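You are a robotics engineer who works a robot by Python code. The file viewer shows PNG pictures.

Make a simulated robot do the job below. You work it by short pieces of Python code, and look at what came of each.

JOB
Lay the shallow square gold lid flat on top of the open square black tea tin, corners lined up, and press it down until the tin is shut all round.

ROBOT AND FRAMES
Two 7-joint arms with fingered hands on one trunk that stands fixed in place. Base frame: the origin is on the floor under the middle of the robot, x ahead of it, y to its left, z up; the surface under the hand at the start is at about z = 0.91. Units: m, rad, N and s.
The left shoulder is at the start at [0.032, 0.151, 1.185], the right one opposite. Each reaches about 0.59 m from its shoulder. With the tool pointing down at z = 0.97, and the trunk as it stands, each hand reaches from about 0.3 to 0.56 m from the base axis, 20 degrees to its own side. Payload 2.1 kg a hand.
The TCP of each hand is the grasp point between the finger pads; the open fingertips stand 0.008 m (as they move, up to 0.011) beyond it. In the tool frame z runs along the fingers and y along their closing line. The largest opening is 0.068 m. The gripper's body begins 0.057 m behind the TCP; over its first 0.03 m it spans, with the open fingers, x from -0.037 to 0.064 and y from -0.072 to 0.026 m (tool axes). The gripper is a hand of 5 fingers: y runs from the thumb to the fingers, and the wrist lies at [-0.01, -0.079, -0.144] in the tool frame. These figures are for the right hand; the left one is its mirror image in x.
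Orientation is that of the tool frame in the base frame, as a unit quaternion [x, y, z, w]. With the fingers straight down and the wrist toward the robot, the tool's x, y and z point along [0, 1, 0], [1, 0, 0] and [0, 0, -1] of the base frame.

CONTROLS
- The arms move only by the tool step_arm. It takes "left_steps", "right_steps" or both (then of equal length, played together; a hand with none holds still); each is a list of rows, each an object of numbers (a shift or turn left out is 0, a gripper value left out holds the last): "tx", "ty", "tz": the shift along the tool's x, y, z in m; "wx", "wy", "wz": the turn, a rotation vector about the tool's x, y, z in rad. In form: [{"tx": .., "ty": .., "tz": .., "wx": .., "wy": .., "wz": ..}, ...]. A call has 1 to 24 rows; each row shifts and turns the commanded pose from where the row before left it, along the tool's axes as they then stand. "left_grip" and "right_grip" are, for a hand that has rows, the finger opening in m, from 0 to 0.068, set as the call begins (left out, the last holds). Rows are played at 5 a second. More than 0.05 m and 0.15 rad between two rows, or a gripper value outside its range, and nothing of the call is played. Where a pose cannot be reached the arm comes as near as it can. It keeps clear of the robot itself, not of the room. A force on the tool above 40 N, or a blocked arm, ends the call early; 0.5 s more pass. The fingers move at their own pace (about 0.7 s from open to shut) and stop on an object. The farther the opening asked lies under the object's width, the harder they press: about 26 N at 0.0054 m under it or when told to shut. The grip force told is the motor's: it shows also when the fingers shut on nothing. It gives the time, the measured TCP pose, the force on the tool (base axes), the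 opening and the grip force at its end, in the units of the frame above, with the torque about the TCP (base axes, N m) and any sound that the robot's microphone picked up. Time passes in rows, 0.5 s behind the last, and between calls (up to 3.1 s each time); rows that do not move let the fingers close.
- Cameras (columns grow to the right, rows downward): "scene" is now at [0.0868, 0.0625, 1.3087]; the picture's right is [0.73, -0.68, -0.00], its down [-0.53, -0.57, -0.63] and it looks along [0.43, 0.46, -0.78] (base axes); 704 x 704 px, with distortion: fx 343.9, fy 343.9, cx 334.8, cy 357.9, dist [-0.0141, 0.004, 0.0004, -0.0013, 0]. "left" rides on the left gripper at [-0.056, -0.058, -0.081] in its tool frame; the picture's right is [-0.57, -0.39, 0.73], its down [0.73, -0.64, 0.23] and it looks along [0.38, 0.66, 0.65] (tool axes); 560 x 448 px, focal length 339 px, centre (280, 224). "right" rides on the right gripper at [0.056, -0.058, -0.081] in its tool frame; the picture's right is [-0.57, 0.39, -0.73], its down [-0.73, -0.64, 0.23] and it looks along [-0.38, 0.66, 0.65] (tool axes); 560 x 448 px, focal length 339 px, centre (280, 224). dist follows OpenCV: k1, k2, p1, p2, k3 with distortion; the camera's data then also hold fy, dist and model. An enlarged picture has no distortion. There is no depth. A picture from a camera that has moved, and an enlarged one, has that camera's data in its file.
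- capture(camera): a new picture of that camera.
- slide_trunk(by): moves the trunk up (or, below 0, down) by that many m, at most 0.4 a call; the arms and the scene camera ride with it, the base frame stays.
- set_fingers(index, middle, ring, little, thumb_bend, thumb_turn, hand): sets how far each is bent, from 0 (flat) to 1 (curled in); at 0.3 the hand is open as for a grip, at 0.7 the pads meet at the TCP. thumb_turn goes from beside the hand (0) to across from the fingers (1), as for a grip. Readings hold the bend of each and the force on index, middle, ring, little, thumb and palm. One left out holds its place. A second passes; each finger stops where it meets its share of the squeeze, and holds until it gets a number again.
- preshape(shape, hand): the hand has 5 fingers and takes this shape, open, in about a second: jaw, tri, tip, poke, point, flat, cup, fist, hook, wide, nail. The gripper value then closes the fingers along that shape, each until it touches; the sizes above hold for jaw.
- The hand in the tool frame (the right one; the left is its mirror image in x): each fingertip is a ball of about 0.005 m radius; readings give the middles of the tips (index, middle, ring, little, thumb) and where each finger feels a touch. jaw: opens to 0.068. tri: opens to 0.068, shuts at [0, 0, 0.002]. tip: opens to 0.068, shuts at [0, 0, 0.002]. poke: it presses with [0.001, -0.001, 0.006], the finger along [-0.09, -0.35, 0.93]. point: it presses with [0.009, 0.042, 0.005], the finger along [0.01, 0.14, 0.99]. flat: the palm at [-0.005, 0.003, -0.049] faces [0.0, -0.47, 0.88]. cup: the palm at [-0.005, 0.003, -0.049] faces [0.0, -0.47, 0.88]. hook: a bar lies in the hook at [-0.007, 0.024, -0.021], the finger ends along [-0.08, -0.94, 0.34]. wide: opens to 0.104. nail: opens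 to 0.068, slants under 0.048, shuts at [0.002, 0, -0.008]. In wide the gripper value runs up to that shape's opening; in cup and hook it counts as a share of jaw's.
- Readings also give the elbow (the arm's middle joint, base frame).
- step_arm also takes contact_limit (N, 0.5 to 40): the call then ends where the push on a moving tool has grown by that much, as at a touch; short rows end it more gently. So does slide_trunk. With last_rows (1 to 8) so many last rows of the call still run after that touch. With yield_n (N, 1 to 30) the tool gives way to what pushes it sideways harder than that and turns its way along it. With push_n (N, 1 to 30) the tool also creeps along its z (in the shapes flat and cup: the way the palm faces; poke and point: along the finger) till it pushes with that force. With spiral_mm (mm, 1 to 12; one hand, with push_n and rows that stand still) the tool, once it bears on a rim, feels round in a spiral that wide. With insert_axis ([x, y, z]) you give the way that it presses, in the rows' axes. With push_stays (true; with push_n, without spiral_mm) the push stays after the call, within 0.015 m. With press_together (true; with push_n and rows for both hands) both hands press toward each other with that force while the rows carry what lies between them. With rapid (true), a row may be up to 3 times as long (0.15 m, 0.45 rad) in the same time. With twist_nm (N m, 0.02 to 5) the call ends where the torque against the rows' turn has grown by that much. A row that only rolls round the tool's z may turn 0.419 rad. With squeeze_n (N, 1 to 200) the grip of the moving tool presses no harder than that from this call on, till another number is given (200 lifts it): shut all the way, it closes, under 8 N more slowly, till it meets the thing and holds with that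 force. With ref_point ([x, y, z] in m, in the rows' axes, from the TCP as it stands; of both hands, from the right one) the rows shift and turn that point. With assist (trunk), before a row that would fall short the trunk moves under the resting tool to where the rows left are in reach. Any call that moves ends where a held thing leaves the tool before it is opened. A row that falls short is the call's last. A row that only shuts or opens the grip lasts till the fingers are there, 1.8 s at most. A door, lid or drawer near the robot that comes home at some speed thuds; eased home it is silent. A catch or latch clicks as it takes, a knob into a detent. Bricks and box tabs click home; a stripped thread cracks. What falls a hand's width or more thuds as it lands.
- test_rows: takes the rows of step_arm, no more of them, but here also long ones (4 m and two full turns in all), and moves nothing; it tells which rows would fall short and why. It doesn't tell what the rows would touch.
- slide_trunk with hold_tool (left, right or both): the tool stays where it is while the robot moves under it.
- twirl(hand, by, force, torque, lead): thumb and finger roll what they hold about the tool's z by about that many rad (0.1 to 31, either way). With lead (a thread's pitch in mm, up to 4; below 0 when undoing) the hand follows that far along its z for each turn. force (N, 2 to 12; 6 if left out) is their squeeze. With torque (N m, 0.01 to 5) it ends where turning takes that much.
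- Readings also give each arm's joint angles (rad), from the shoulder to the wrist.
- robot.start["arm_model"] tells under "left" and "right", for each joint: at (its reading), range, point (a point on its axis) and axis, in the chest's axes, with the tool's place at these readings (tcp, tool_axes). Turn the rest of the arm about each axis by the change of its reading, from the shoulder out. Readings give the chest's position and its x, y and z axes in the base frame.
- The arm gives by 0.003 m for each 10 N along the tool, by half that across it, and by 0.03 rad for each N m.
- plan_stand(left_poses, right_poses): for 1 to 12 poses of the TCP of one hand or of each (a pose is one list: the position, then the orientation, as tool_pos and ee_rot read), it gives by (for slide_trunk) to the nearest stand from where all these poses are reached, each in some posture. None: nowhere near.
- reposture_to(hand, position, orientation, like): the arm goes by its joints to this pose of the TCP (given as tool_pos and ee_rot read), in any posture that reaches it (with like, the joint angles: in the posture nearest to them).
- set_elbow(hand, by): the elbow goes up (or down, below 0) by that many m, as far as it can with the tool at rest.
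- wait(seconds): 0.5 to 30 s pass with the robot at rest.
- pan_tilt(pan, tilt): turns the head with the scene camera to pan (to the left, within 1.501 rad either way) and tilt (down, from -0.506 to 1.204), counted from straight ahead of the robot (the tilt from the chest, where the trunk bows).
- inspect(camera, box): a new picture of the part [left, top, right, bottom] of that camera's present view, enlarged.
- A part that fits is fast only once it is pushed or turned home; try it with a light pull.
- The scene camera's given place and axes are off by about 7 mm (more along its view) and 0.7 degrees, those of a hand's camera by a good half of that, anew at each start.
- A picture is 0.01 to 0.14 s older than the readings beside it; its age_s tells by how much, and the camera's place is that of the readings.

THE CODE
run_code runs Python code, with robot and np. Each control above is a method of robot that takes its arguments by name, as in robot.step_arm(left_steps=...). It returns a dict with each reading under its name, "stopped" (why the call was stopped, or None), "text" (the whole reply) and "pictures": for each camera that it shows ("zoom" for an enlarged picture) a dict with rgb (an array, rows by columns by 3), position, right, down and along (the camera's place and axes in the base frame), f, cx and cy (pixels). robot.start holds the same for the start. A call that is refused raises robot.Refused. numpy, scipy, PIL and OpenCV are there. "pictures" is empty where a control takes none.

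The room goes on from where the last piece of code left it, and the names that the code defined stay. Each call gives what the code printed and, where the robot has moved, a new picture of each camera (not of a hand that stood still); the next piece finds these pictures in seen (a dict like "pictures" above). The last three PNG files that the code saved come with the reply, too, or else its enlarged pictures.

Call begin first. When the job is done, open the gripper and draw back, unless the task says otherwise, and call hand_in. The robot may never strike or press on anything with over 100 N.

Request:
begin()

```text
The code runs in /workdir/runs/start0.
clock: 0.0
left_tool_pos: [0.2877, 0.3014, 1.2195]
left_ee_rot: [0.707, 0.707, 0.0, 0.0]
left_wrist_force: [1.0, -0.3, 0.5]
left_torque: [-0.01, -0.02, -0.01]
left_width: 0.068
left_gripper_force: 0.0
left_shape: jaw
left_bend: [0.3, 0.3, 0.3, 0.3, 0.3, 0.97]
left_finger forces: [0.0, 0.0, 0.0, 0.1, 0.0, 0.0]
left_fingertips: [[-0.0041, 0.0384, 0.0016], [0.0063, 0.0395, 0.0022], [0.0183, 0.039, -0.0001], [0.0283, 0.0371, -0.0116], [-0.0001, -0.0389, 0.0006]]
left_joint angles: [0.274, 1.82, 0.431, 1.85, 1.785, -1.501, 0.375]
left_elbow: [0.0399, 0.3604, 1.2549]
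right_tool_pos: [0.4325, 0.0155, 1.2032]
right_ee_rot: [0.706, 0.708, -0.001, 0.001]
right_wrist_force: [0.6, 0.2, -0.2]
right_torque: [0.02, 0.02, -0.01]
right_width: 0.0679
right_gripper_force: 0.2
right_shape: jaw
right_bend: [0.3, 0.3, 0.3, 0.3, 0.3, 0.97]
right_finger forces: [0.1, 0.0, 0.0, 0.1, 0.0, 0.1]
right_fingertips: [[0.0034, 0.0373, 0.0009], [-0.0066, 0.0386, 0.0031], [-0.0174, 0.0394, 0.0004], [-0.0274, 0.0372, -0.0123], [-0.0002, -0.0388, 0.0006]]
right_joint angles: [1.998, 0.093, -1.372, 1.066, -1.894, 1.585, -2.197]
right_elbow: [0.2347, -0.1472, 1.2709]
trunk travel left (down, up): [-0.425, 0.479]
chest position: [0.0173, 0.001, 1.1865]
chest axes: [[0.9983, 0.0003, -0.0579], [-0.0004, 1.0, -0.002], [0.0579, 0.002, 0.9983]]
head pan, tilt: [0.826, 0.887]
at 0 s; pictures: scene, right, left
```

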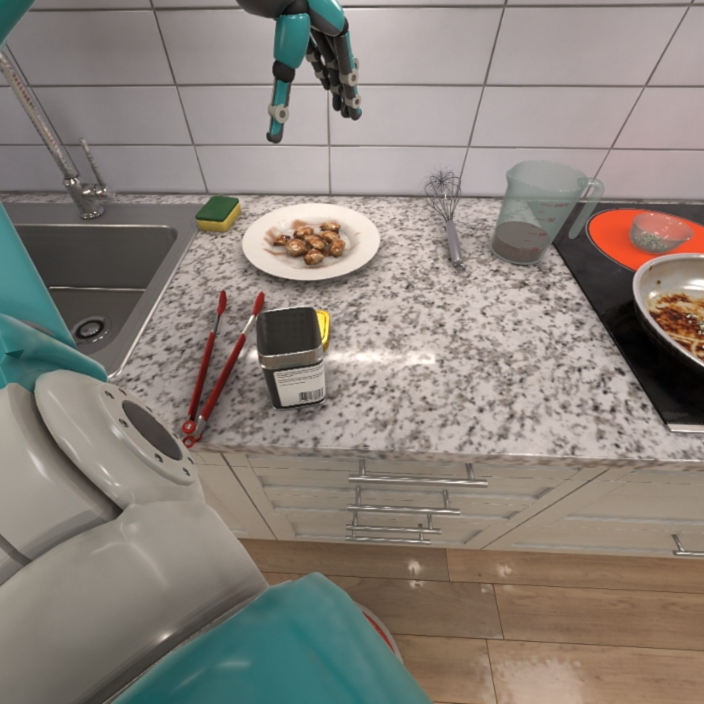

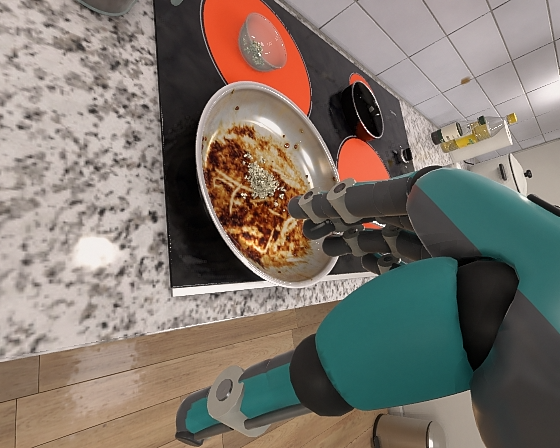

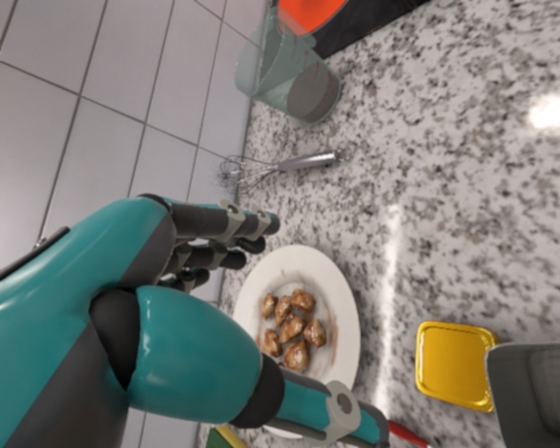

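```python
import numpy as np
from PIL import Image
np.set_printoptions(precision=4, suppress=True)
s=robot.start
print(s.keys())
for k,v in s['pictures'].items():
    print(k,{a:(b if a!='rgb' else b.shape) for a,b in v.items()})
print(s['arm_model'])
z=robot.inspect(camera='scene',box=[230,280,370,420])
z1=z['pictures']['zoom']
print({a:(b if a!='rgb' else b.shape) for a,b in z1.items()})
z=robot.inspect(camera='left',box=[400,288,560,448])
z2=z['pictures']['zoom']
print({a:(b if a!='rgb' else b.shape) for a,b in z2.items()})
```

```text
dict_keys(['stopped', 'text', 'clock', 'left_tool_pos', 'left_ee_rot', 'left_wrist_force', 'left_torque', 'left_width', 'left_gripper_force', 'left_shape', 'left_bend', 'left_finger forces', 'left_fingertips', 'left_joint angles', 'left_elbow', 'right_tool_pos', 'right_ee_rot', 'right_wrist_force', 'right_torque', 'right_width', 'right_gripper_force', 'right_shape', 'right_bend', 'right_finger forces', 'right_fingertips', 'right_joint angles', 'right_elbow', 'trunk travel left (down, up)', 'chest position', 'chest axes', 'head pan, tilt', 'pictures', 'arm_model'])
scene {'position': array([0.0868, 0.0625, 1.3087]), 'right': array([ 0.735 , -0.678 , -0.0014]), 'down': array([-0.5279, -0.571 , -0.6287]), 'along': array([ 0.4255,  0.4629, -0.7776]), 'f': 343.9, 'cx': 334.8, 'cy': 357.9, 'fy': 343.9, 'dist': array([-0.0141,  0.004 ,  0.0004, -0.0013,  0.    ]), 'model': 'radial', 'age_s': 0.03, 'rgb': (704, 704, 3)}
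right {'position': array([0.3741, 0.0706, 1.2843]), 'right': array([ 0.3879, -0.5651,  0.7281]), 'down': array([-0.6394, -0.734 , -0.229 ]), 'along': array([ 0.6638, -0.3767, -0.6461]), 'f': 339.4, 'cx': 280.0, 'cy': 224.0, 'age_s': 0.046, 'rgb': (448, 560, 3)}
left {'position': array([0.2289, 0.2462, 1.2986]), 'right': array([-0.3871, -0.5665, -0.7276]), 'down': array([-0.64  ,  0.7331, -0.2303]), 'along': array([ 0.6638,  0.3764, -0.6463]), 'f': 339.4, 'cx': 280.0, 'cy': 224.0, 'age_s': 0.041, 'rgb': (448, 560, 3)}
{'left': {'at': [0.27437, 1.82055, 0.43162, 1.8497, 1.78565, -1.50081, 0.37472], 'range': [[-1.15192, 2.96706], [-0.40143, 2.56563], [-2.56563, 2.56563], [0.03491, 2.51327], [-2.86234, 2.86234], [-2.00713, 2.00713], [-3.00197, 3.00197]], 'point': [[0.0156, 0.0893, 0.0003], [0.0156, 0.1484, 0.0004], [0.0111, 0.2119, 0.0161], [0.02, 0.3573, 0.0689], [0.0722, 0.3565, 0.1146], [0.1752, 0.3062, 0.1898], [0.2109, 0.3063, 0.1479]], 'axis': [[0.0001, -1.0, -0.002], [0.9616, -0.0004, 0.2745], [0.068, -0.9685, -0.2397], [0.6438, 0.2261, -0.731], [-0.7514, 0.3671, -0.5483], [-0.2784, -0.9297, -0.2411], [-0.6493, -0.0028, 0.7605]], 'slides': [False, False, False, False, False, False, False], 'tcp': [0.263, 0.2968, 0.051], 'tool_axes': [[0.0, 1.0, 0.0037], [0.9981, -0.0003, 0.0609], [0.0609, 0.0037, -0.9981]]}, 'right': {'at': [1.9977, 0.09198, -1.37165, 1.06657, -1.89298, 1.58406, -2.19719], 'range': [[-1.15192, 2.96706], [-0.40143, 2.56563], [-2.56563, 2.56563], [0.03491, 2.51327], [-2.86234, 2.86234], [-2.00713, 2.00713], [-3.00197, 3.00197]], 'point': [[0.0156, -0.0941, -0.0001], [0.0156, -0.1533, -0.0002], [0.0749, -0.1593, 0.027], [0.2132, -0.1487, 0.0961], [0.2615, -0.1105, 0.1279], [0.3213, 0.0005, 0.1818], [0.357, 0.0006, 0.1399]], 'axis': [[0.0001, -1.0, -0.002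], [0.4174, 0.0019, -0.9087], [0.9049, -0.0925, 0.4155], [-0.4256, -0.1988, 0.8828], [0.4364, 0.8095, 0.3928], [-0.6171, 0.587, -0.524], [0.6489, 0.003, -0.7609]], 'slides': [False, False, False, False, False, False, False], 'tcp': [0.409, 0.0109, 0.043], 'tool_axes': [[-0.0012, 1.0, 0.0028], [0.9982, 0.0011, 0.0603], [0.0603, 0.0029, -0.9982]]}}
{'position': array([0.0868, 0.0625, 1.3087]), 'right': array([ 0.735 , -0.678 , -0.0014]), 'down': array([-0.5279, -0.571 , -0.6287]), 'along': array([ 0.4255,  0.4629, -0.7776]), 'f': 1726.8, 'cx': 526.6, 'cy': 391.8, 'age_s': 0.03, 'rgb': (704, 704, 3)}
{'position': array([0.2289, 0.2462, 1.2986]), 'right': array([-0.3871, -0.5665, -0.7276]), 'down': array([-0.64  ,  0.7331, -0.2303]), 'along': array([ 0.6638,  0.3764, -0.6463]), 'f': 950.3, 'cx': -224.0, 'cy': -179.2, 'age_s': 0.041, 'rgb': (448, 560, 3)}
at 0 s; pictures: 002_zoom.png, 003_zoom.png
```

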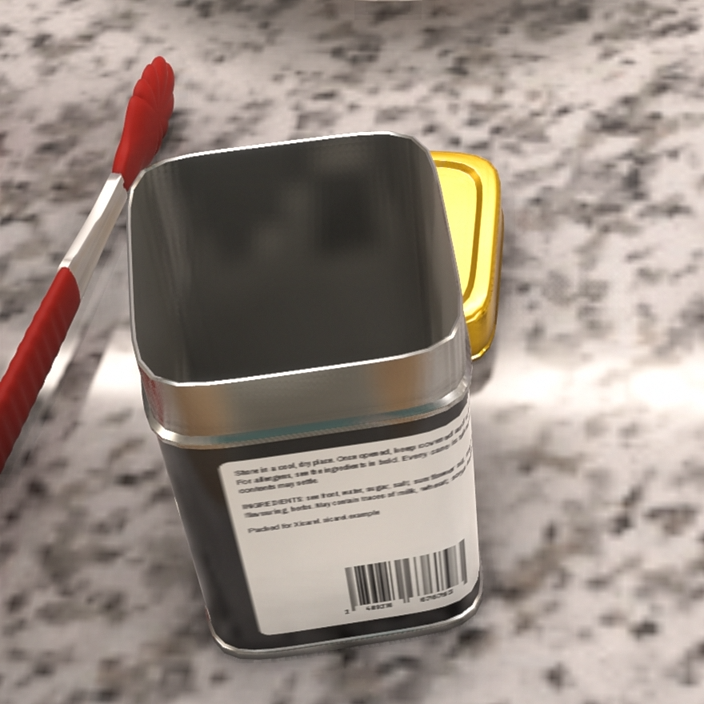

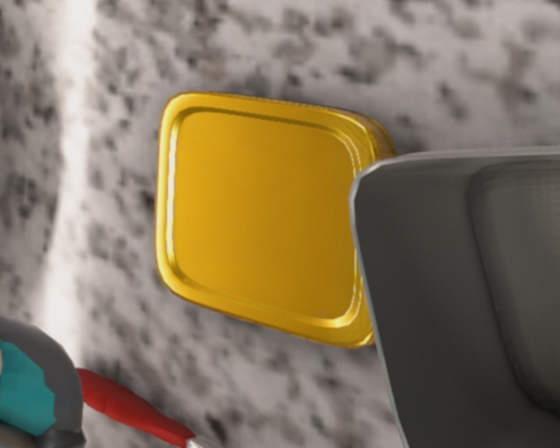

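```python
import cv2
from scipy.spatial.transform import Rotation as Rot
def ray(c,u,v):
    if 'dist' in c and c.get('dist') is not None:
        K=np.array([[c['f'],0,c['cx']],[0,c.get('fy',c['f']),c['cy']],[0,0,1]])
        p=cv2.undistortPoints(np.array([[[u,v]]],float),K,np.array(c['dist'],float))[0,0]
        x,y=p
    else:
        x=(u-c['cx'])/c['f']; y=(v-c['cy'])/c['f']
    d=np.array(c['along'])+x*np.array(c['right'])+y*np.array(c['down'])
    return np.array(c['position']),d/np.linalg.norm(d)
def onz(c,u,v,z):
    o,d=ray(c,u,v); return o+d*(z-o[2])/d[2]
def proj(c,P):
    P=np.atleast_2d(P)-np.array(c['position'])
    X=np.stack([P@np.array(c['right']),P@np.array(c['down']),P@np.array(c['along'])],1)
    x=X[:,0]/X[:,2]; y=X[:,1]/X[:,2]
    if 'dist' in c and c.get('dist') is not None:
        k1,k2,p1,p2,k3=c['dist']; r2=x*x+y*y
        rad=1+k1*r2+k2*r2*r2+k3*r2**3
        x,y=x*rad+2*p1*x*y+p2*(r2+2*x*x), y*rad+p1*(r2+2*y*y)+2*p2*x*y
    return np.stack([c['f']*x+c['cx'],c.get('fy',c['f'])*y+c['cy']],1)
def tri(*a):
    A=np.zeros((3,3));b=np.zeros(3)
    for o,d in a:
        M=np.eye(3)-np.outer(d,d);A+=M;b+=M@o
    p=np.linalg.solve(A,b)
    return p,[np.linalg.norm(np.cross(p-o,d)) for o,d in a]
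for n,uv in dict(bl=(225,652),br=(478,622)).items(): print(n,onz(z1,*uv,0.91))
for zz in (1.0,1.01,1.02):
  print(zz)
  for n,uv in dict(fl=(150,378),fr=(463,335),bl=(135,175),br=(415,135)).items(): print(n,onz(z1,*uv,zz))
  print('left cam', onz(z2,360,172,zz))
for n,uv in dict(a=(170,95),b=(162,278),c=(372,345),d=(378,122)).items(): print(n,onz(z2,*uv,0.92))
print(tri(ray(z1,415,135),ray(z2,360,172)))
print(tri(ray(z1,488,160),ray(z2,170,95)))
```

```text
bl [0.1863 0.2889 0.91  ]
br [0.2416 0.2504 0.91  ]
1.0
fl [0.1945 0.3085 1.    ]
fr [0.2564 0.2691 1.    ]
bl [0.2305 0.3668 1.    ]
br [0.2928 0.3295 1.    ]
left cam [0.2769 0.322  1.    ]
1.01
fl [0.191  0.3005 1.01  ]
fr [0.2509 0.2625 1.01  ]
bl [0.2259 0.3569 1.01  ]
br [0.2861 0.3209 1.01  ]
left cam [0.2753 0.3195 1.01  ]
1.02
fl [0.1875 0.2925 1.02  ]
fr [0.2454 0.2558 1.02  ]
bl [0.2212 0.3471 1.02  ]
br [0.2795 0.3122 1.02  ]
left cam [0.2737 0.3169 1.02  ]
a [0.3478 0.378  0.92  ]
b [0.3003 0.4257 0.92  ]
c [0.2498 0.3772 0.92  ]
d [0.2981 0.3264 0.92  ]
(array([0.2765, 0.3144, 1.0203]), [np.float64(0.003737420177467759), np.float64(0.0037374201774676413)])
(array([0.3504, 0.3741, 0.9229]), [np.float64(0.00452258813199342), np.float64(0.004522588131993499)])
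at 0 s; pictures: none, as the robot has not moved
```

```python
def Rdown(yaw_deg,tilt_y=0,tilt_x=0):
    a=np.radians(yaw_deg)
    y=np.array([np.cos(a),np.sin(a),0]); z=np.array([0,0,-1.]); x=np.cross(y,z)
    R=np.stack([x,y,z],1)
    return R@Rot.from_rotvec([0,np.radians(tilt_y),0]).as_matrix()@Rot.from_rotvec([np.radians(tilt_x),0,0]).as_matrix()
last=dict(robot.start)
def pose(h='left',r=None):
    r=r or last
    return np.array(r[h+'_tool_pos']),Rot.from_quat(r[h+'_ee_rot']).as_matrix()
def rows_to(p0,R0,p1,R1,ds=0.03,da=0.1,n=None):
    rv=Rot.from_matrix(R0.T@R1).as_rotvec()
    if n is None: n=max(1,int(np.ceil(max(np.linalg.norm(p1-p0)/ds,np.linalg.norm(rv)/da))))
    rows=[];R=R0.copy()
    for i in range(n):
        t=R.T@(p1-p0)/n
        rows.append(dict(tx=float(t[0]),ty=float(t[1]),tz=float(t[2]),wx=float(rv[0]/n),wy=float(rv[1]/n),wz=float(rv[2]/n)))
        R=R@Rot.from_rotvec(rv/n).as_matrix()
    return rows
def upd(r):
    global last
    last={**last,**r}
    return r
def test(h,p1,R1):
    p0,R0=pose(h)
    r=robot.test_rows(**{h+'_steps':rows_to(p0,R0,np.array(p1),R1,ds=0.05,da=0.15)})
    return r['text']
for yaw in (-45,135,-135):
    print(yaw,test('left',[0.299,0.377,0.93],Rdown(yaw)))
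print('tin',test('left',[0.234,0.302,1.03],Rdown(-32)))
r=upd(robot.pan_tilt(pan=1.1,tilt=0.3))
Image.fromarray(r['pictures']['scene']['rgb']).save('look1.png')
r=upd(robot.pan_tilt(pan=0.95,tilt=0.8))
print(r['text'])
```

```text
-45 every row is in reach
left fingertips at the last pose, as now bent (base frame): [[0.32, 0.347, 0.928], [0.329, 0.354, 0.928], [0.337, 0.362, 0.931], [0.342, 0.37, 0.943], [0.269, 0.404, 0.93]]
135 every row is in reach
left fingertips at the last pose, as now bent (base frame): [[0.272, 0.406, 0.928], [0.264, 0.399, 0.927], [0.256, 0.391, 0.93], [0.25, 0.383, 0.942], [0.324, 0.349, 0.929]]
-135 left hand would fall short: row 15, 16 (row 15: joint 6 at its end (1 is at the shoulder); short by 0.018 m and 0.14 rad; the last pose is in reach with the trunk moved by -0.1 m; with assist the robot looks for a place from which the rows are in reach)
left fingertips at the last pose, as now bent (base frame): [[0.267, 0.352, 0.928], [0.274, 0.344, 0.927], [0.282, 0.336, 0.93], [0.29, 0.33, 0.942], [0.324, 0.404, 0.929]]
tin every row is in reach
left fingertips at the last pose, as now bent (base frame): [[0.261, 0.278, 1.028], [0.268, 0.286, 1.027], [0.274, 0.296, 1.03], [0.278, 0.305, 1.042], [0.198, 0.322, 1.029]]
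Traceback (most recent call last):
  File "code3", line 32, in <module>
    Image.fromarray(r['pictures']['scene']['rgb']).save('look1.png')
                    ~~~~~~~~~~~~~^^^^^^^^^
KeyError: 'scene'
at 1 s; pictures: scene
```

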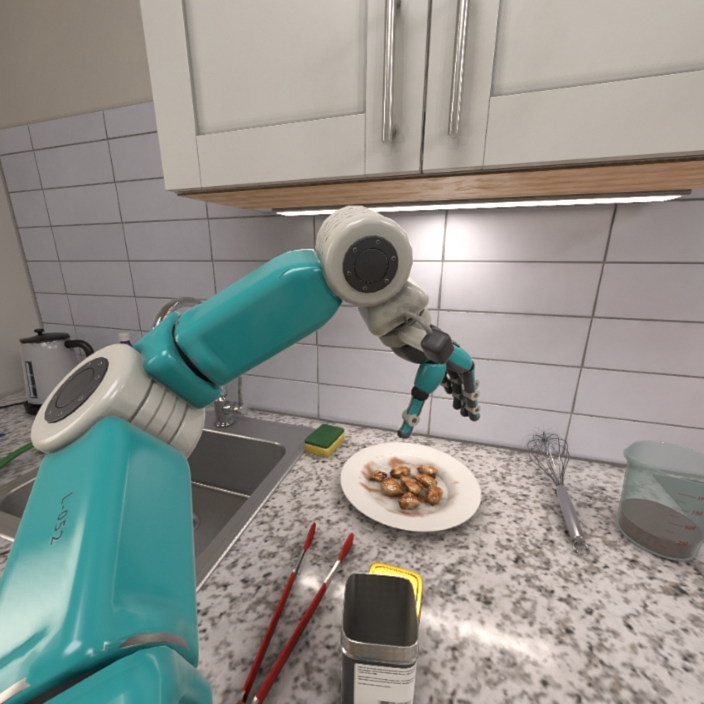

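```python
cmd={}
def go(h,p1,R1,ds=0.03,da=0.1,n=None,frm=None,**kw):
    p0,R0=frm if frm is not None else pose(h)
    rows=rows_to(p0,R0,np.array(p1,float),R1,ds,da,n)
    r=None
    for i in range(0,len(rows),24):
        r=upd(robot.step_arm(**{h+'_steps':rows[i:i+24]},**kw))
        if r['stopped']: print('STOPPED',r['stopped']);break
    p,R=pose(h)
    print(h,'at',p,'err mm',(p-p1)*1000,'rot err deg',np.degrees(Rot.from_matrix(R@R1.T).as_rotvec()),'F',r[h+'_wrist_force'],'elbow',r[h+'_elbow'])
    return r
views=[]
def snap(h='left',name=None):
    r=robot.capture(camera=h)
    c=r['pictures'][h]
    c=dict(c); c['tool']=pose('left' if h=='scene' else h); c['cam']=h
    views.append(c)
    if name: Image.fromarray(c['rgb']).save(name)
    return c
r=upd(robot.pan_tilt(pan=0.92,tilt=0.8))
c=snap('left')
r=go('left',[0.25,0.33,1.17],Rdown(-10))
print(r['text']); print(r['pictures'].keys())
c=snap('left','v1.png')
r=go('left',[0.23,0.40,1.13],Rdown(-45))
c=snap('left','v2.png')
print(r['text'])
```

```text
left at [0.2465 0.3297 1.1693] err mm [-3.5 -0.3 -0.7] rot err deg [-0.0878 -0.0737  0.1834] F [-0.4, -0.5, 0.2] elbow [0.0677, 0.365, 1.1387]
clock: 4.4
left_tool_pos: [0.2465, 0.3297, 1.1693]
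left_ee_rot: [0.765, 0.644, 0.0, 0.001]
left_wrist_force: [-0.4, -0.5, 0.2]
left_torque: [0.0, 0.01, 0.03]
left_width: 0.068
left_gripper_force: 0.0
left_shape: jaw
left_bend: [0.3, 0.3, 0.3, 0.3, 0.3, 0.97]
left_finger forces: [0.0, 0.0, 0.0, 0.0, 0.0, 0.0]
left_fingertips: [[-0.0041, 0.0384, 0.0016], [0.0063, 0.0395, 0.0022], [0.0183, 0.039, -0.0001], [0.0278, 0.0374, -0.013], [-0.0001, -0.0389, 0.0006]]
left_joint angles: [0.363, 1.229, 0.716, 1.988, 1.508, -2.0, 0.108]
left_elbow: [0.0677, 0.365, 1.1387]
right_tool_pos: [0.4324, 0.0153, 1.2033]
right_ee_rot: [0.706, 0.708, -0.001, 0.001]
right_wrist_force: [0.5, 0.5, -0.1]
right_torque: [-0.01, 0.01, -0.04]
right_width: 0.0679
right_gripper_force: 0.1
right_shape: jaw
right_bend: [0.3, 0.3, 0.3, 0.3, 0.3, 0.97]
right_finger forces: [0.1, 0.0, 0.0, 0.0, 0.0, 0.0]
right_fingertips: [[0.0034, 0.0373, 0.0009], [-0.0066, 0.0386, 0.0031], [-0.0174, 0.0394, 0.0004], [-0.0274, 0.0372, -0.0123], [-0.0002, -0.0388, 0.0006]]
right_joint angles: [1.995, 0.094, -1.374, 1.07, -1.894, 1.583, -2.196]
right_elbow: [0.2359, -0.1476, 1.2706]
left joints allow a turn about the tool's z of: [2.443, -0.873]
trunk travel left (down, up): [-0.425, 0.479]
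chest position: [0.0165, 0.0026, 1.1877]
chest axes: [[0.9983, -0.0001, -0.0575], [0.0, 1.0, -0.0021], [0.0575, 0.0021, 0.9983]]
head pan, tilt: [0.918, 0.799]
dict_keys([])
left at [0.2313 0.4007 1.1314] err mm [1.3 0.7 1.4] rot err deg [-0.1497  0.062  -0.3332] F [0.4, -0.5, 0.1] elbow [0.0481, 0.3672, 1.1505]
clock: 6.2
left_tool_pos: [0.2313, 0.4007, 1.1314]
left_ee_rot: [0.925, 0.38, -0.001, 0.001]
left_wrist_force: [0.4, -0.5, 0.1]
left_torque: [0.01, 0.03, -0.02]
left_width: 0.068
left_gripper_force: 0.1
left_shape: jaw
left_bend: [0.3, 0.3, 0.3, 0.3, 0.3, 0.97]
left_finger forces: [0.0, 0.0, 0.1, 0.0, 0.0, 0.0]
left_fingertips: [[-0.0041, 0.0384, 0.0016], [0.0063, 0.0395, 0.0022], [0.0183, 0.039, -0.0001], [0.0278, 0.0374, -0.013], [-0.0001, -0.0389, 0.0006]]
left_joint angles: [-0.005, 1.344, 0.883, 1.395, 1.763, -1.974, -0.894]
left_elbow: [0.0481, 0.3672, 1.1505]
right_tool_pos: [0.4326, 0.0155, 1.2032]
right_ee_rot: [0.706, 0.708, -0.001, 0.001]
right_wrist_force: [0.4, -0.3, 0.3]
right_torque: [0.0, 0.0, -0.04]
right_width: 0.0679
right_gripper_force: 0.0
right_shape: jaw
right_bend: [0.3, 0.3, 0.3, 0.3, 0.3, 0.97]
right_finger forces: [0.0, 0.0, 0.1, 0.1, 0.1, 0.1]
right_fingertips: [[0.0034, 0.0373, 0.0009], [-0.0066, 0.0386, 0.0031], [-0.0174, 0.0394, 0.0004], [-0.0274, 0.0372, -0.0123], [-0.0002, -0.0388, 0.0006]]
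right_joint angles: [2.005, 0.089, -1.368, 1.054, -1.888, 1.588, -2.208]
right_elbow: [0.2353, -0.1457, 1.2662]
left joints allow a turn about the tool's z of: [1.222, -1.92]
trunk travel left (down, up): [-0.425, 0.479]
chest position: [0.0164, 0.0033, 1.1831]
chest axes: [[0.9983, -0.0001, -0.0588], [0.0, 1.0, -0.0026], [0.0588, 0.0026, 0.9983]]
head pan, tilt: [0.918, 0.799]
at 6 s; pictures: scene, left, v1.png, v2.png
```

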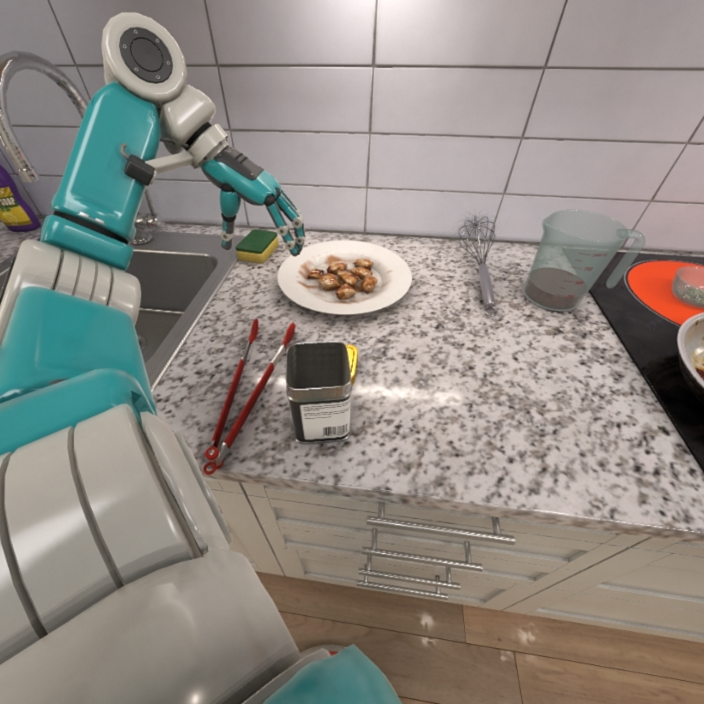

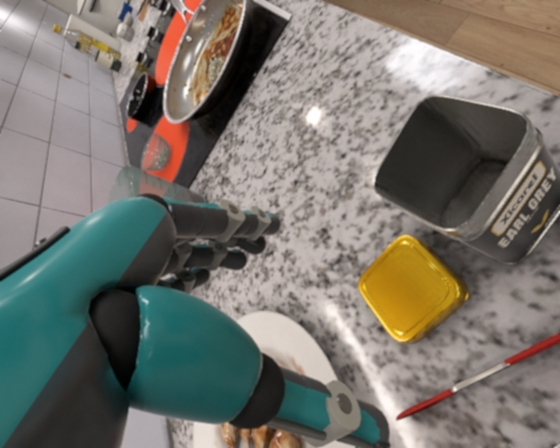

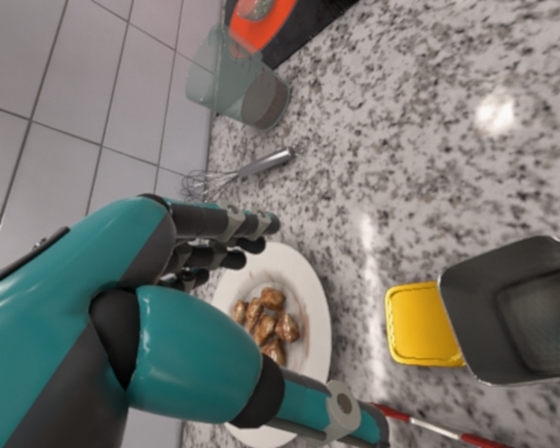

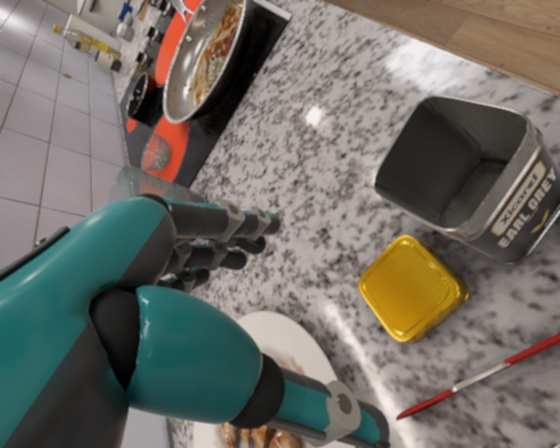

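```python
zooms=[]
def zoom_at(cam,P,half=70,name=None,c=None):
    if c is None: c=robot.capture(camera=cam)['pictures'][cam]
    u,v=proj(c,P)[0]
    H,W=c['rgb'].shape[:2]
    hw=half*W/H; hh=half
    u=np.clip(u,hw,W-hw); v=np.clip(v,hh,H-hh)
    z=robot.inspect(camera=cam,box=[int(u-hw),int(v-hh),int(u+hw),int(v+hh)])['pictures']['zoom']
    z=dict(z); z['tool']=pose('left' if cam=='scene' else cam); z['cam']=cam
    zooms.append(z)
    if name: Image.fromarray(z['rgb']).save(name)
    return z
LID=np.array([0.299,0.377,0.92]); TIN=np.array([0.234,0.302,1.02])
def both():
    c=snap('left')
    a=zoom_at('left',LID,70,c=c); b=zoom_at('left',TIN,95,c=c)
    return c,a,b
def montage(ims,name,cols=3):
    ims=[i['rgb'] if isinstance(i,dict) else i for i in ims]
    h=max(i.shape[0] for i in ims); w=max(i.shape[1] for i in ims)
    rows=(len(ims)+cols-1)//cols
    M=np.zeros((rows*h,cols*w,3),np.uint8)
    for k,i in enumerate(ims): M[(k//cols)*h:(k//cols)*h+i.shape[0],(k%cols)*w:(k%cols)*w+i.shape[1]]=i
    Image.fromarray(M).save(name)
S=[]
S.append(both())
go('left',[0.27,0.41,1.13],Rdown(-70)); S.append(both())
go('left',[0.27,0.40,1.13],Rdown(-45,0,12)); S.append(both())
go('left',[0.26,0.39,1.10],Rdown(-45,-15,0)); S.append(both())
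montage([x for s_ in S for x in s_],'m.png')
print(last['text'])
```

```text
left at [0.2686 0.4079 1.1305] err mm [-1.4 -2.1  0.5] rot err deg [0.4317 0.1925 0.2816] F [-0.1, -0.6, 0.3] elbow [0.0932, 0.354, 1.2404]
left at [0.2707 0.401  1.1293] err mm [ 0.7  1.  -0.7] rot err deg [-0.2655 -0.4596 -0.2355] F [-0.3, -0.4, 0.7] elbow [0.0599, 0.3639, 1.2238]
left at [0.26   0.3889 1.1   ] err mm [ 0.  -1.1  0. ] rot err deg [ 0.4008 -0.0299  0.1342] F [-0.4, -0.3, 0.3] elbow [0.0611, 0.3676, 1.2043]
clock: 11.9
left_tool_pos: [0.26, 0.3889, 1.1]
left_ee_rot: [0.916, 0.381, -0.119, 0.047]
left_wrist_force: [-0.4, -0.3, 0.3]
left_torque: [0.03, 0.03, -0.01]
left_width: 0.068
left_gripper_force: 0.1
left_shape: jaw
left_bend: [0.3, 0.3, 0.3, 0.3, 0.3, 0.97]
left_finger forces: [0.1, 0.0, 0.0, 0.0, 0.1, 0.0]
left_fingertips: [[-0.0041, 0.0384, 0.0016], [0.0063, 0.0395, 0.0022], [0.0183, 0.039, -0.0001], [0.0278, 0.0374, -0.013], [-0.0001, -0.0389, 0.0006]]
left_joint angles: [-0.188, 1.66, 0.389, 1.103, 2.274, -1.682, -1.037]
left_elbow: [0.0611, 0.3676, 1.2043]
right_tool_pos: [0.4327, 0.0152, 1.2033]
right_ee_rot: [0.706, 0.708, -0.001, 0.001]
right_wrist_force: [-0.1, 0.0, 0.3]
right_torque: [0.0, -0.02, -0.01]
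right_width: 0.0679
right_gripper_force: 0.0
right_shape: jaw
right_bend: [0.3, 0.3, 0.3, 0.3, 0.3, 0.97]
right_finger forces: [0.0, 0.0, 0.0, 0.1, 0.1, 0.0]
right_fingertips: [[0.0034, 0.0373, 0.0009], [-0.0066, 0.0386, 0.0031], [-0.0174, 0.0394, 0.0004], [-0.0274, 0.0372, -0.0123], [-0.0002, -0.0388, 0.0006]]
right_joint angles: [2.005, 0.089, -1.368, 1.056, -1.888, 1.588, -2.206]
right_elbow: [0.2335, -0.1464, 1.2649]
left joints allow a turn about the tool's z of: [0.524, -3.665]
trunk travel left (down, up): [-0.425, 0.479]
chest position: [0.0167, 0.0031, 1.1831]
chest axes: [[0.9983, -0.0001, -0.0589], [0.0, 1.0, -0.0025], [0.0589, 0.0025, 0.9983]]
head pan, tilt: [0.918, 0.799]
at 12 s; pictures: scene, left, m.png
```

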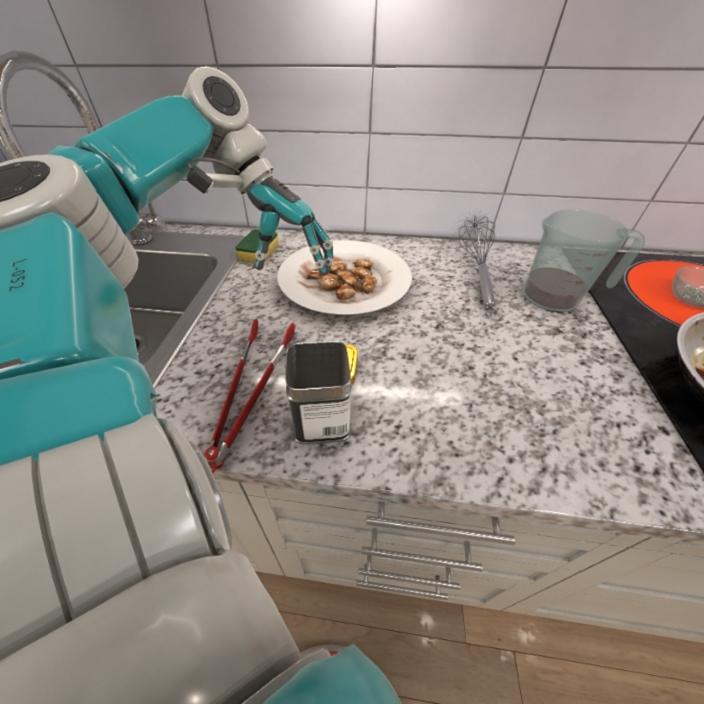

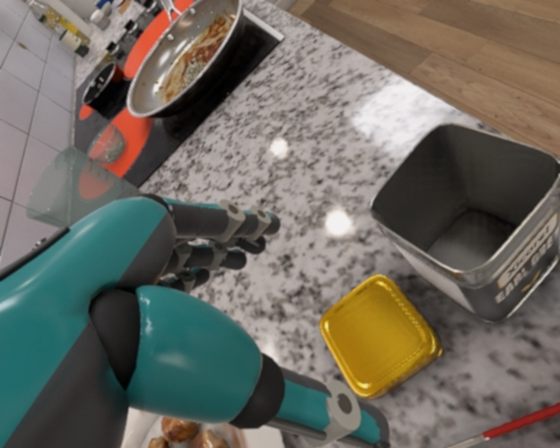

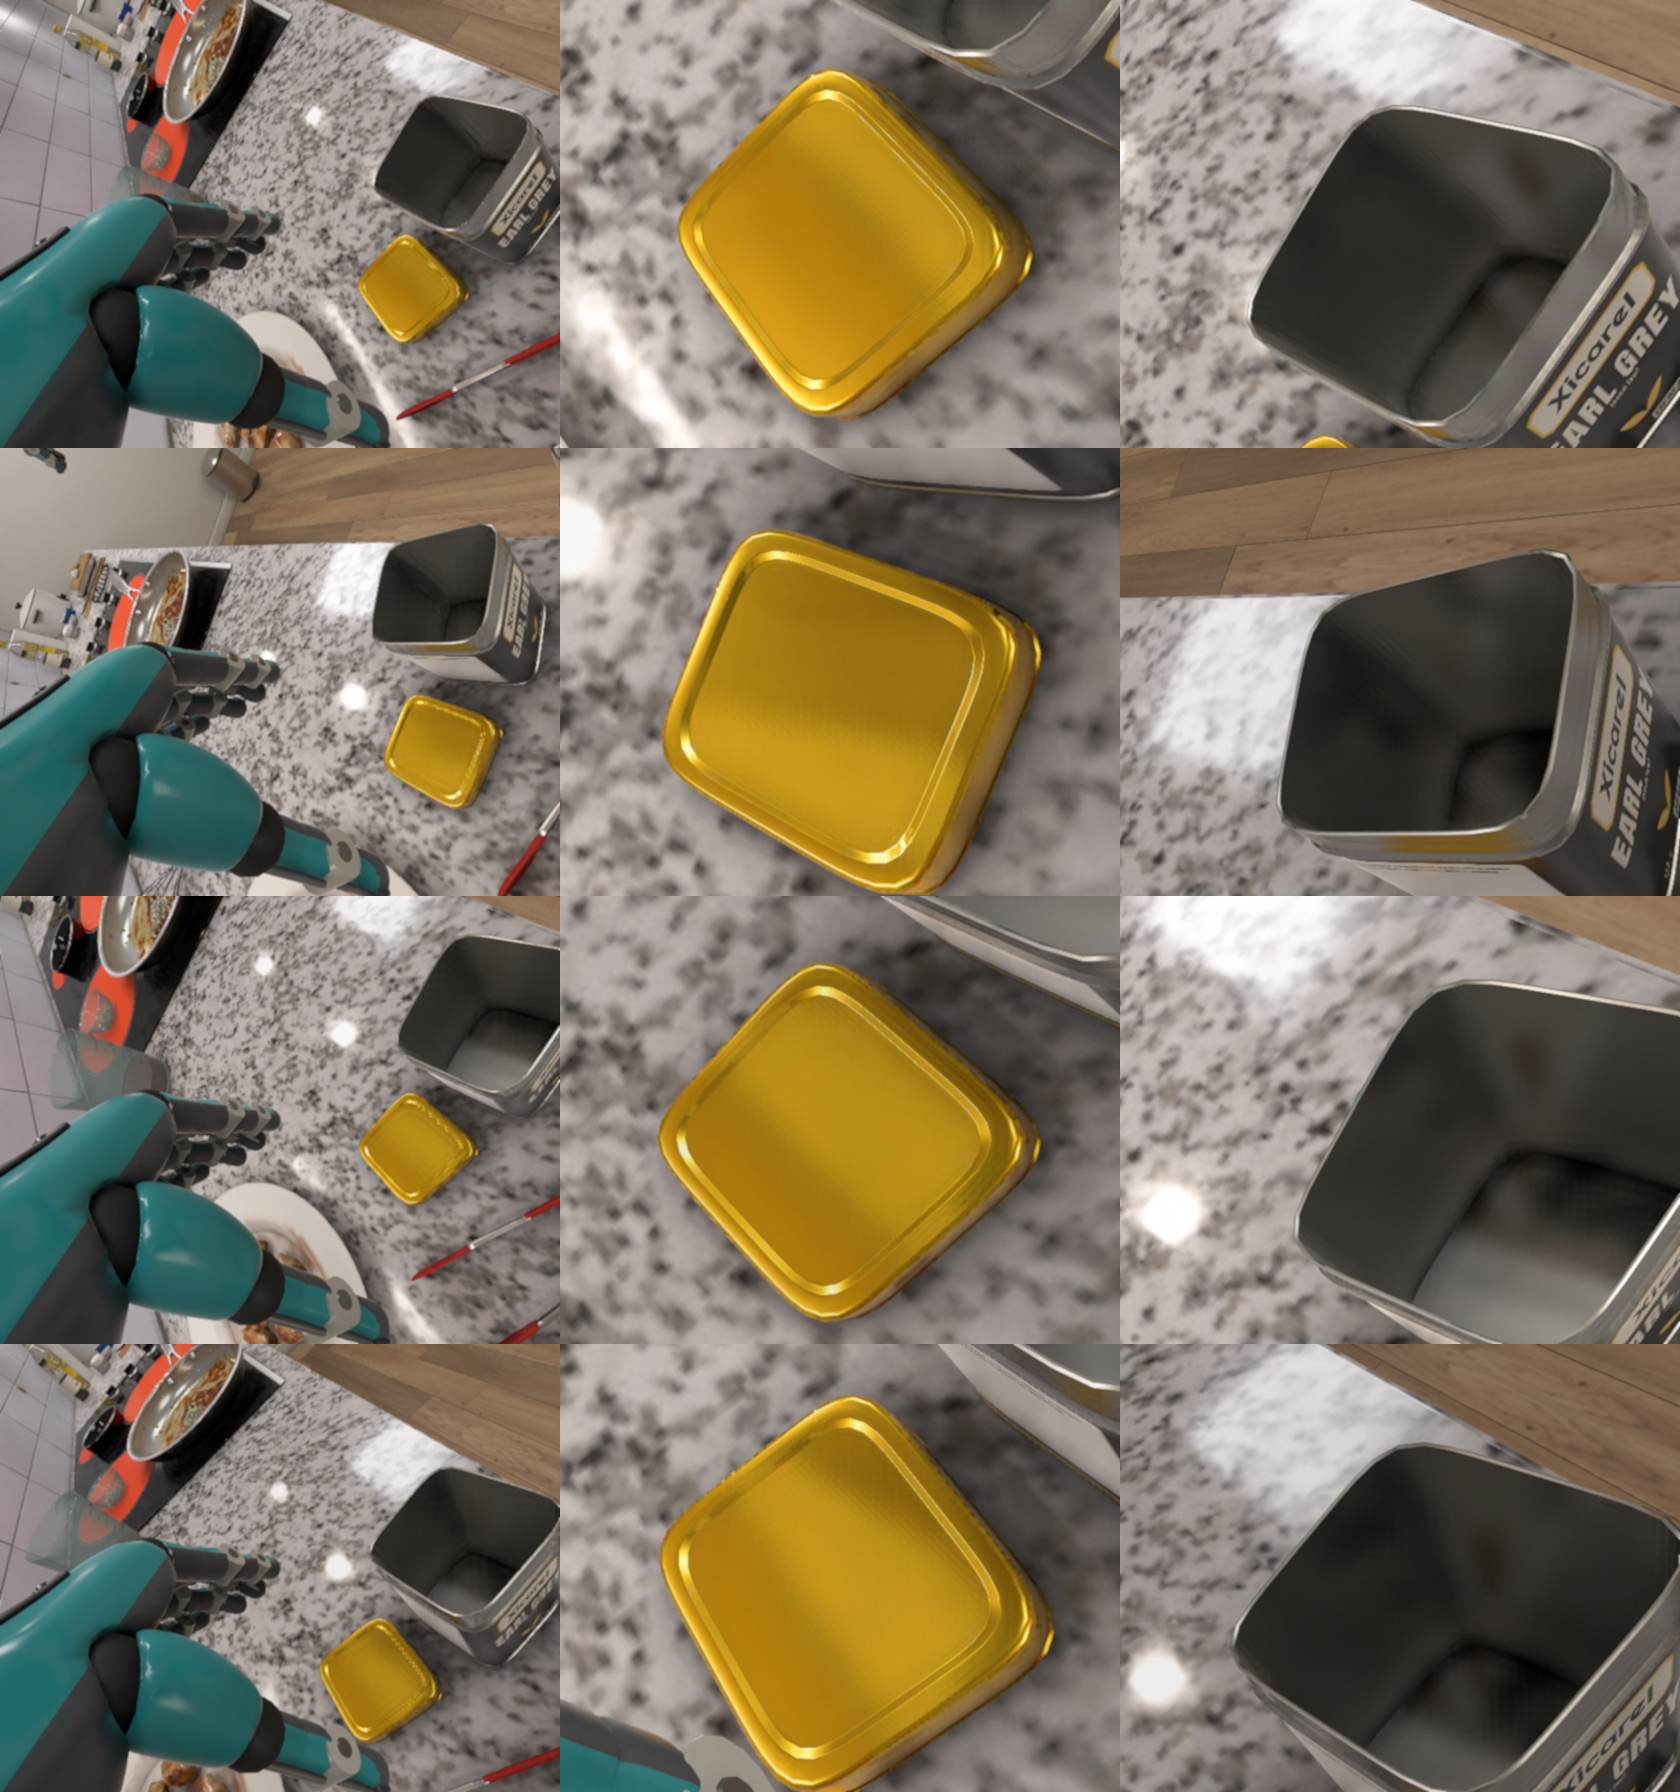

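```python
from scipy.optimize import least_squares
def Rc(c): return np.stack([c['right'],c['down'],c['along']],1)
def corr(c,x):
    # x: translation(3), rotvec(3) in camera frame
    R=Rc(c); d=dict(c)
    d['position']=np.array(c['position'])+R@x[:3]
    R2=R@Rot.from_rotvec(x[3:6]).as_matrix()
    d['right'],d['down'],d['along']=R2.T
    return d
X0,Y0,RES,N=0.10,0.05,0.001,520
def ortho(c,z,x0=X0,y0=Y0,res=RES,n=N):
    g=np.stack(np.meshgrid(x0+res*np.arange(n),y0+res*np.arange(n)),-1).reshape(-1,2)
    P=np.c_[g,np.full(len(g),z)]
    uv=proj(c,P).astype(np.float32)
    dep=(P-c['position'])@c['along']; uv[dep<0.02]=-10
    uv=uv.reshape(n,n,2)
    im=cv2.remap(c['rgb'],uv[...,0],uv[...,1],cv2.INTER_CUBIC)
    H,W=c['rgb'].shape[:2]
    ok=(uv[...,0]>1)&(uv[...,0]<W-2)&(uv[...,1]>1)&(uv[...,1]<H-2)
    return im,ok
def hp(im):
    g=cv2.cvtColor(im,cv2.COLOR_RGB2GRAY).astype(np.float32)
    return cv2.GaussianBlur(g,(0,0),1.0)-cv2.GaussianBlur(g,(0,0),7)
def match(ca,cb,z=0.91,hw=14,sr=16,step=14,thr=0.82,xa=None,xb=None):
    a2=corr(ca,xa) if xa is not None else ca; b2=corr(cb,xb) if xb is not None else cb
    A,oa=ortho(a2,z);B,ob=ortho(b2,z);A=hp(A);B=hp(B);out=[]
    for y in range(hw+sr,N-hw-sr,step):
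        for x in range(hw+sr,N-hw-sr,step):
            if not oa[y-hw:y+hw+1,x-hw:x+hw+1].all() or not ob[y-hw-4:y+hw+5,x-hw-4:x+hw+5].all(): continue
            t=A[y-hw:y+hw+1,x-hw:x+hw+1]
            if t.std()<6: continue
            ev=np.linalg.eigvalsh(np.cov(np.stack([g.ravel() for g in np.gradient(t)])))
            if ev[0]/ev[1]<0.25: continue
            m=cv2.matchTemplate(B[y-hw-sr:y+hw+sr+1,x-hw-sr:x+hw+sr+1],t,cv2.TM_CCOEFF_NORMED)
            _,mx,_,(i,j)=cv2.minMaxLoc(m)
            if mx<thr or i in(0,2*sr) or j in (0,2*sr): continue
            di=0.5*(m[j,i-1]-m[j,i+1])/(m[j,i-1]-2*mx+m[j,i+1]); dj=0.5*(m[j-1,i]-m[j+1,i])/(m[j-1,i]-2*mx+m[j+1,i])
            Pa=[X0+RES*x,Y0+RES*y,z];Pb=[X0+RES*(x+i+di-sr),Y0+RES*(y+j+dj-sr),z]
            out.append(np.r_[proj(a2,Pa)[0],proj(b2,Pb)[0]])
    return np.array(out).reshape(-1,4)
def rays(c,uv):
    uv=np.atleast_2d(uv).astype(float)
    if c.get('dist') is not None:
        K=np.array([[c['f'],0,c['cx']],[0,c.get('fy',c['f']),c['cy']],[0,0,1]])
        xy=cv2.undistortPoints(np.ascontiguousarray(uv[:,None,:]),K,np.array(c['dist'],float))[:,0]
    else: xy=(uv-[c['cx'],c['cy']])/c['f']
    return np.c_[xy,np.ones(len(xy))]@Rc(c).T
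def onzs(c,uv,z):
    d=rays(c,uv);o=np.array(c['position']);return o+d*((z-o[2])/d[:,2])[:,None]
LV=[v for v in views if v['cam']=='left']
M={}
for i in range(len(LV)):
    for j in range(i+1,len(LV)):
        m=match(LV[i],LV[j])
        if len(m)>5: M[i,j]=m
print({k:len(v) for k,v in M.items()})
def res(x):
    r=[]
    for (i,j),m in M.items():
        r.append((onzs(corr(LV[i],x),m[:,:2],x[6])-onzs(corr(LV[j],x),m[:,2:],x[6]))[:,:2].ravel()*1000)
    return np.r_[np.concatenate(r),x[:3]/0.004*2,x[3:6]/0.007*2]
x0=np.r_[np.zeros(6),0.91]
print('before',np.median(abs(res(x0))))
o=least_squares(res,x0,loss='soft_l1',f_scale=0.5,x_scale=0.001)
print(o.x[:3]*1000,np.degrees(o.x[3:6]),o.x[6],np.median(abs(res(o.x))))
XL=o.x[:6];ZT=o.x[6]
for (i,j),m in M.items():
    d=(onzs(corr(LV[i],XL),m[:,:2],ZT)-onzs(corr(LV[j],XL),m[:,2:],ZT))[:,:2]*1000
    print(i,j,np.median(d,0),np.median(abs(d-np.median(d,0)),0))
for v in LV:
    p,R=v['tool']; print(R.T@(v['position']-p), Rot.from_matrix(R.T@Rc(v)).as_rotvec(), v['age_s'])
```

```text
{(0, 1): 360, (0, 2): 295, (0, 3): 296, (0, 4): 214, (0, 5): 259, (0, 6): 186, (1, 2): 304, (1, 3): 304, (1, 4): 249, (1, 5): 299, (1, 6): 231, (2, 3): 522, (2, 4): 258, (2, 5): 295, (2, 6): 281, (3, 4): 257, (3, 5): 294, (3, 6): 279, (4, 5): 254, (4, 6): 232, (5, 6): 257}
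before 1.970437539460218
[-2.5286 -2.7843 -1.4373] [ 0.7394 -0.0801  0.2837] 0.9112663015108649 0.3036910294618722
0 1 [ 0.0412 -1.6827] [0.1035 0.0899]
0 2 [ 0.1542 -0.1351] [0.2023 0.1283]
0 3 [ 0.1474 -0.1375] [0.1995 0.1311]
0 4 [-0.2309 -0.9173] [0.1223 0.1449]
0 5 [0.1773 0.0426] [0.1424 0.1245]
0 6 [ 0.2727 -0.3934] [0.0816 0.1815]
1 2 [0.0836 1.5522] [0.133  0.0917]
1 3 [0.0869 1.5577] [0.1372 0.0957]
1 4 [-0.2673  0.7865] [0.0863 0.1406]
1 5 [0.1501 1.764 ] [0.1099 0.1462]
1 6 [0.2308 1.2219] [0.107  0.2192]
2 3 [0.0015 0.0014] [0.013  0.0122]
2 4 [-0.2849 -0.7604] [0.1601 0.2554]
2 5 [0.0684 0.2085] [0.1107 0.3001]
2 6 [ 0.2584 -0.3272] [0.18   0.3143]
3 4 [-0.2856 -0.7475] [0.1553 0.262 ]
3 5 [0.0623 0.2042] [0.1083 0.2939]
3 6 [ 0.2646 -0.3259] [0.1683 0.308 ]
4 5 [0.3661 0.9152] [0.1607 0.1303]
4 6 [0.5931 0.2548] [0.1703 0.1411]
5 6 [ 0.1314 -0.4954] [0.1605 0.1745]
[-0.0552 -0.0596 -0.0801] [-0.8538 -0.6945 -2.2065] 0.028
[-0.0548 -0.0578 -0.0815] [-0.8549 -0.6894 -2.2057] 0.028
[-0.056  -0.0573 -0.0803] [-0.8551 -0.6879 -2.2074] 0.051
[-0.056  -0.0573 -0.0803] [-0.8551 -0.6879 -2.2074] 0.051
[-0.0542 -0.0593 -0.0811] [-0.8567 -0.6948 -2.2051] 0.051
[-0.0552 -0.0581 -0.0817] [-0.8514 -0.6912 -2.2093] 0.051
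[-0.0554 -0.0596 -0.0809] [-0.8534 -0.6919 -2.206 ] 0.051
at 12 s; pictures: none, as the robot has not moved
```

```python
tm=np.mean([v['tool'][1].T@(v['position']-v['tool'][0]) for v in LV],0)
Rm=Rot.from_matrix([v['tool'][1].T@Rc(v) for v in LV]).mean().as_matrix()
def viatool(v):
    p,R=v['tool'];d=dict(v);d['position']=p+R@tm
    d['right'],d['down'],d['along']=(R@Rm).T
    return d
LT=[viatool(v) for v in LV]
def res2(x):
    r=[]
    for (i,j),m in M.items():
        r.append((onzs(corr(LT[i],x),m[:,:2],x[6])-onzs(corr(LT[j],x),m[:,2:],x[6]))[:,:2].ravel()*1000)
    return np.r_[np.concatenate(r),x[:3]/0.004*2,x[3:6]/0.007*2]
o2=least_squares(res2,x0,loss='soft_l1',f_scale=0.5,x_scale=0.001)
print(o2.x[:3]*1000,np.degrees(o2.x[3:6]),o2.x[6],np.median(abs(res2(o2.x))))
# per view corrections
nV=len(LV)
def res3(x,LV=LV):
    r=[];C=[corr(corr(LV[i],x[:6]),x[7+6*i:13+6*i]) for i in range(nV)]
    for (i,j),m in M.items():
        r.append((onzs(C[i],m[:,:2],x[6])-onzs(C[j],m[:,2:],x[6]))[:,:2].ravel()*1000/0.6)
    e=x[7:].reshape(-1,6)
    return np.r_[np.concatenate(r),x[:3]/0.003,x[3:6]/0.006,(e[:,:3]/0.0005).ravel(),(e[:,3:]/0.002).ravel()]
for L in (LT,LV):
    o3=least_squares(res3,np.r_[o.x,np.zeros(6*nV)],loss='soft_l1',f_scale=1,x_scale=0.001,args=(L,))
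    x=o3.x;print(x[:3]*1000,np.degrees(x[3:6]),x[6],np.median(abs(res3(x,L)))*0.6)
    e=x[7:].reshape(-1,6);print(np.c_[e[:,:3]*1000,np.degrees(e[:,3:])])
print(tm)
```

```text
[-3.2708 -2.7762  1.9793] [ 0.5458 -0.1102  0.7221] 0.9158298158105043 0.5186463215339082
[ -1.3726 -24.0754 125.5158] [ 0.4867 -0.1858  0.0322] 1.060121414862741 0.017605977809309614
[[ 49.4235  81.2442  11.4084   0.0218   0.0656   0.0115]
 [ 20.5711  41.1881   0.9232   0.0179   0.0996   0.0405]
 [ -3.0224  -1.0305   0.4205  -0.0723  -0.0218   0.029 ]
 [ -3.0204  -1.0355   0.4186  -0.0749  -0.0228   0.0287]
 [ -0.0599   0.5674  -5.5609   0.1358  -0.1839   0.0495]
 [  9.0085  -6.8297 -25.9845  -0.0502   0.0158  -0.1477]
 [ -2.1898  -0.0587 -30.1529   0.0369  -0.006   -0.0351]]
[ -0.2648 -25.1285 129.2879] [ 0.3193 -0.2677 -0.1222] 1.0565554227597829 0.01811627339581845
[[ 50.0497  79.0528  11.1549  -0.0739   0.0756   0.0804]
 [ 22.8022  39.6715   0.6982   0.043    0.0983  -0.0373]
 [ -3.5777  -0.6091   0.4567   0.0288  -0.0303   0.0009]
 [ -3.5758  -0.6138   0.4549   0.0263  -0.0313   0.0006]
 [ -0.0204   0.6086  -3.9822   0.008    0.0061   0.0825]
 [  8.6377  -7.3091 -24.8232  -0.051   -0.0499  -0.0445]
 [ -3.5212  -0.2126 -28.059   -0.0008  -0.0448  -0.0569]]
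[-0.0553 -0.0584 -0.0809]
at 12 s; pictures: none, as the robot has not moved
```

```python
def res3(x,LV=LV):
    r=[];C=[corr(corr(LV[i],x[:6]),x[7+6*i:13+6*i]) for i in range(nV)]
    for (i,j),m in M.items():
        m=m[::3]
        r.append((proj(C[j],onzs(C[i],m[:,:2],x[6]))-m[:,2:]).ravel()/0.5)
        r.append((proj(C[i],onzs(C[j],m[:,2:],x[6]))-m[:,:2]).ravel()/0.5)
    r=np.concatenate(r); r=np.sign(r)*np.sqrt(2*(np.sqrt(1+(r/0.5)**2)-1))*0.5
    e=x[7:].reshape(-1,6)
    return np.r_[r,x[:3]/0.003,x[3:6]/0.006,(e[:,:3]/0.0005).ravel(),(e[:,3:]/0.002).ravel()]
for L in (LT,LV):
    o3=least_squares(res3,np.r_[o.x,np.zeros(6*nV)],x_scale=0.001,args=(L,))
    x=o3.x;print(x[:3]*1000,np.degrees(x[3:6]),x[6],np.median(abs(res3(x,L)))*0.5,o3.cost)
    cov=np.linalg.inv(o3.jac.T@o3.jac);print('sd',np.sqrt(np.diag(cov))[:7]*1000)
    e=x[7:].reshape(-1,6);print(np.c_[e[:,:3]*1000,np.degrees(e[:,3:])])
```

```text
[-1.1954 -3.5258 -2.53  ] [ 0.4741 -0.1689  0.1879] 0.9095322462840404 0.041773707154345724 386.0362090172712
sd [1.154  0.8715 1.4997 2.7254 1.3391 2.6508 1.8135]
[[-0.0686  0.3596 -0.119   0.047  -0.0505  0.0244]
 [-0.7261 -0.3111  0.1416  0.0601  0.0022  0.0708]
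 [ 0.5678 -0.2727  0.1185 -0.0717  0.0209  0.0295]
 [ 0.5632 -0.3405  0.0971 -0.0804  0.0214  0.0294]
 [-0.4438  0.6385  0.0759  0.156  -0.1062  0.0405]
 [ 0.0542 -0.5071  0.1634 -0.0776  0.0342 -0.1293]
 [ 0.0205  0.335  -0.5465  0.0194  0.0595 -0.0444]]
[-1.4582 -5.0076  0.3162] [ 0.2205 -0.2769 -0.1056] 0.9119926506965719 0.043913811943850384 386.1964754714685
sd [1.1533 0.8674 1.4861 2.7407 1.3441 2.6639 1.8114]
[[-0.2421  0.0673  0.4164 -0.0796  0.0085  0.0815]
 [ 0.4166 -0.2866  0.0174  0.0784  0.0481 -0.0245]
 [ 0.0824  0.4683 -0.5139  0.0345 -0.0231 -0.003 ]
 [ 0.0792  0.4015 -0.5357  0.0257 -0.0227 -0.0031]
 [-0.2647 -0.1983  0.5636  0.018   0.0432  0.0677]
 [ 0.4672 -0.3143  0.003  -0.0612 -0.0391 -0.0532]
 [-0.5778 -0.2774  0.059   0.0089 -0.0455 -0.0771]]
at 12 s; pictures: none, as the robot has not moved
```

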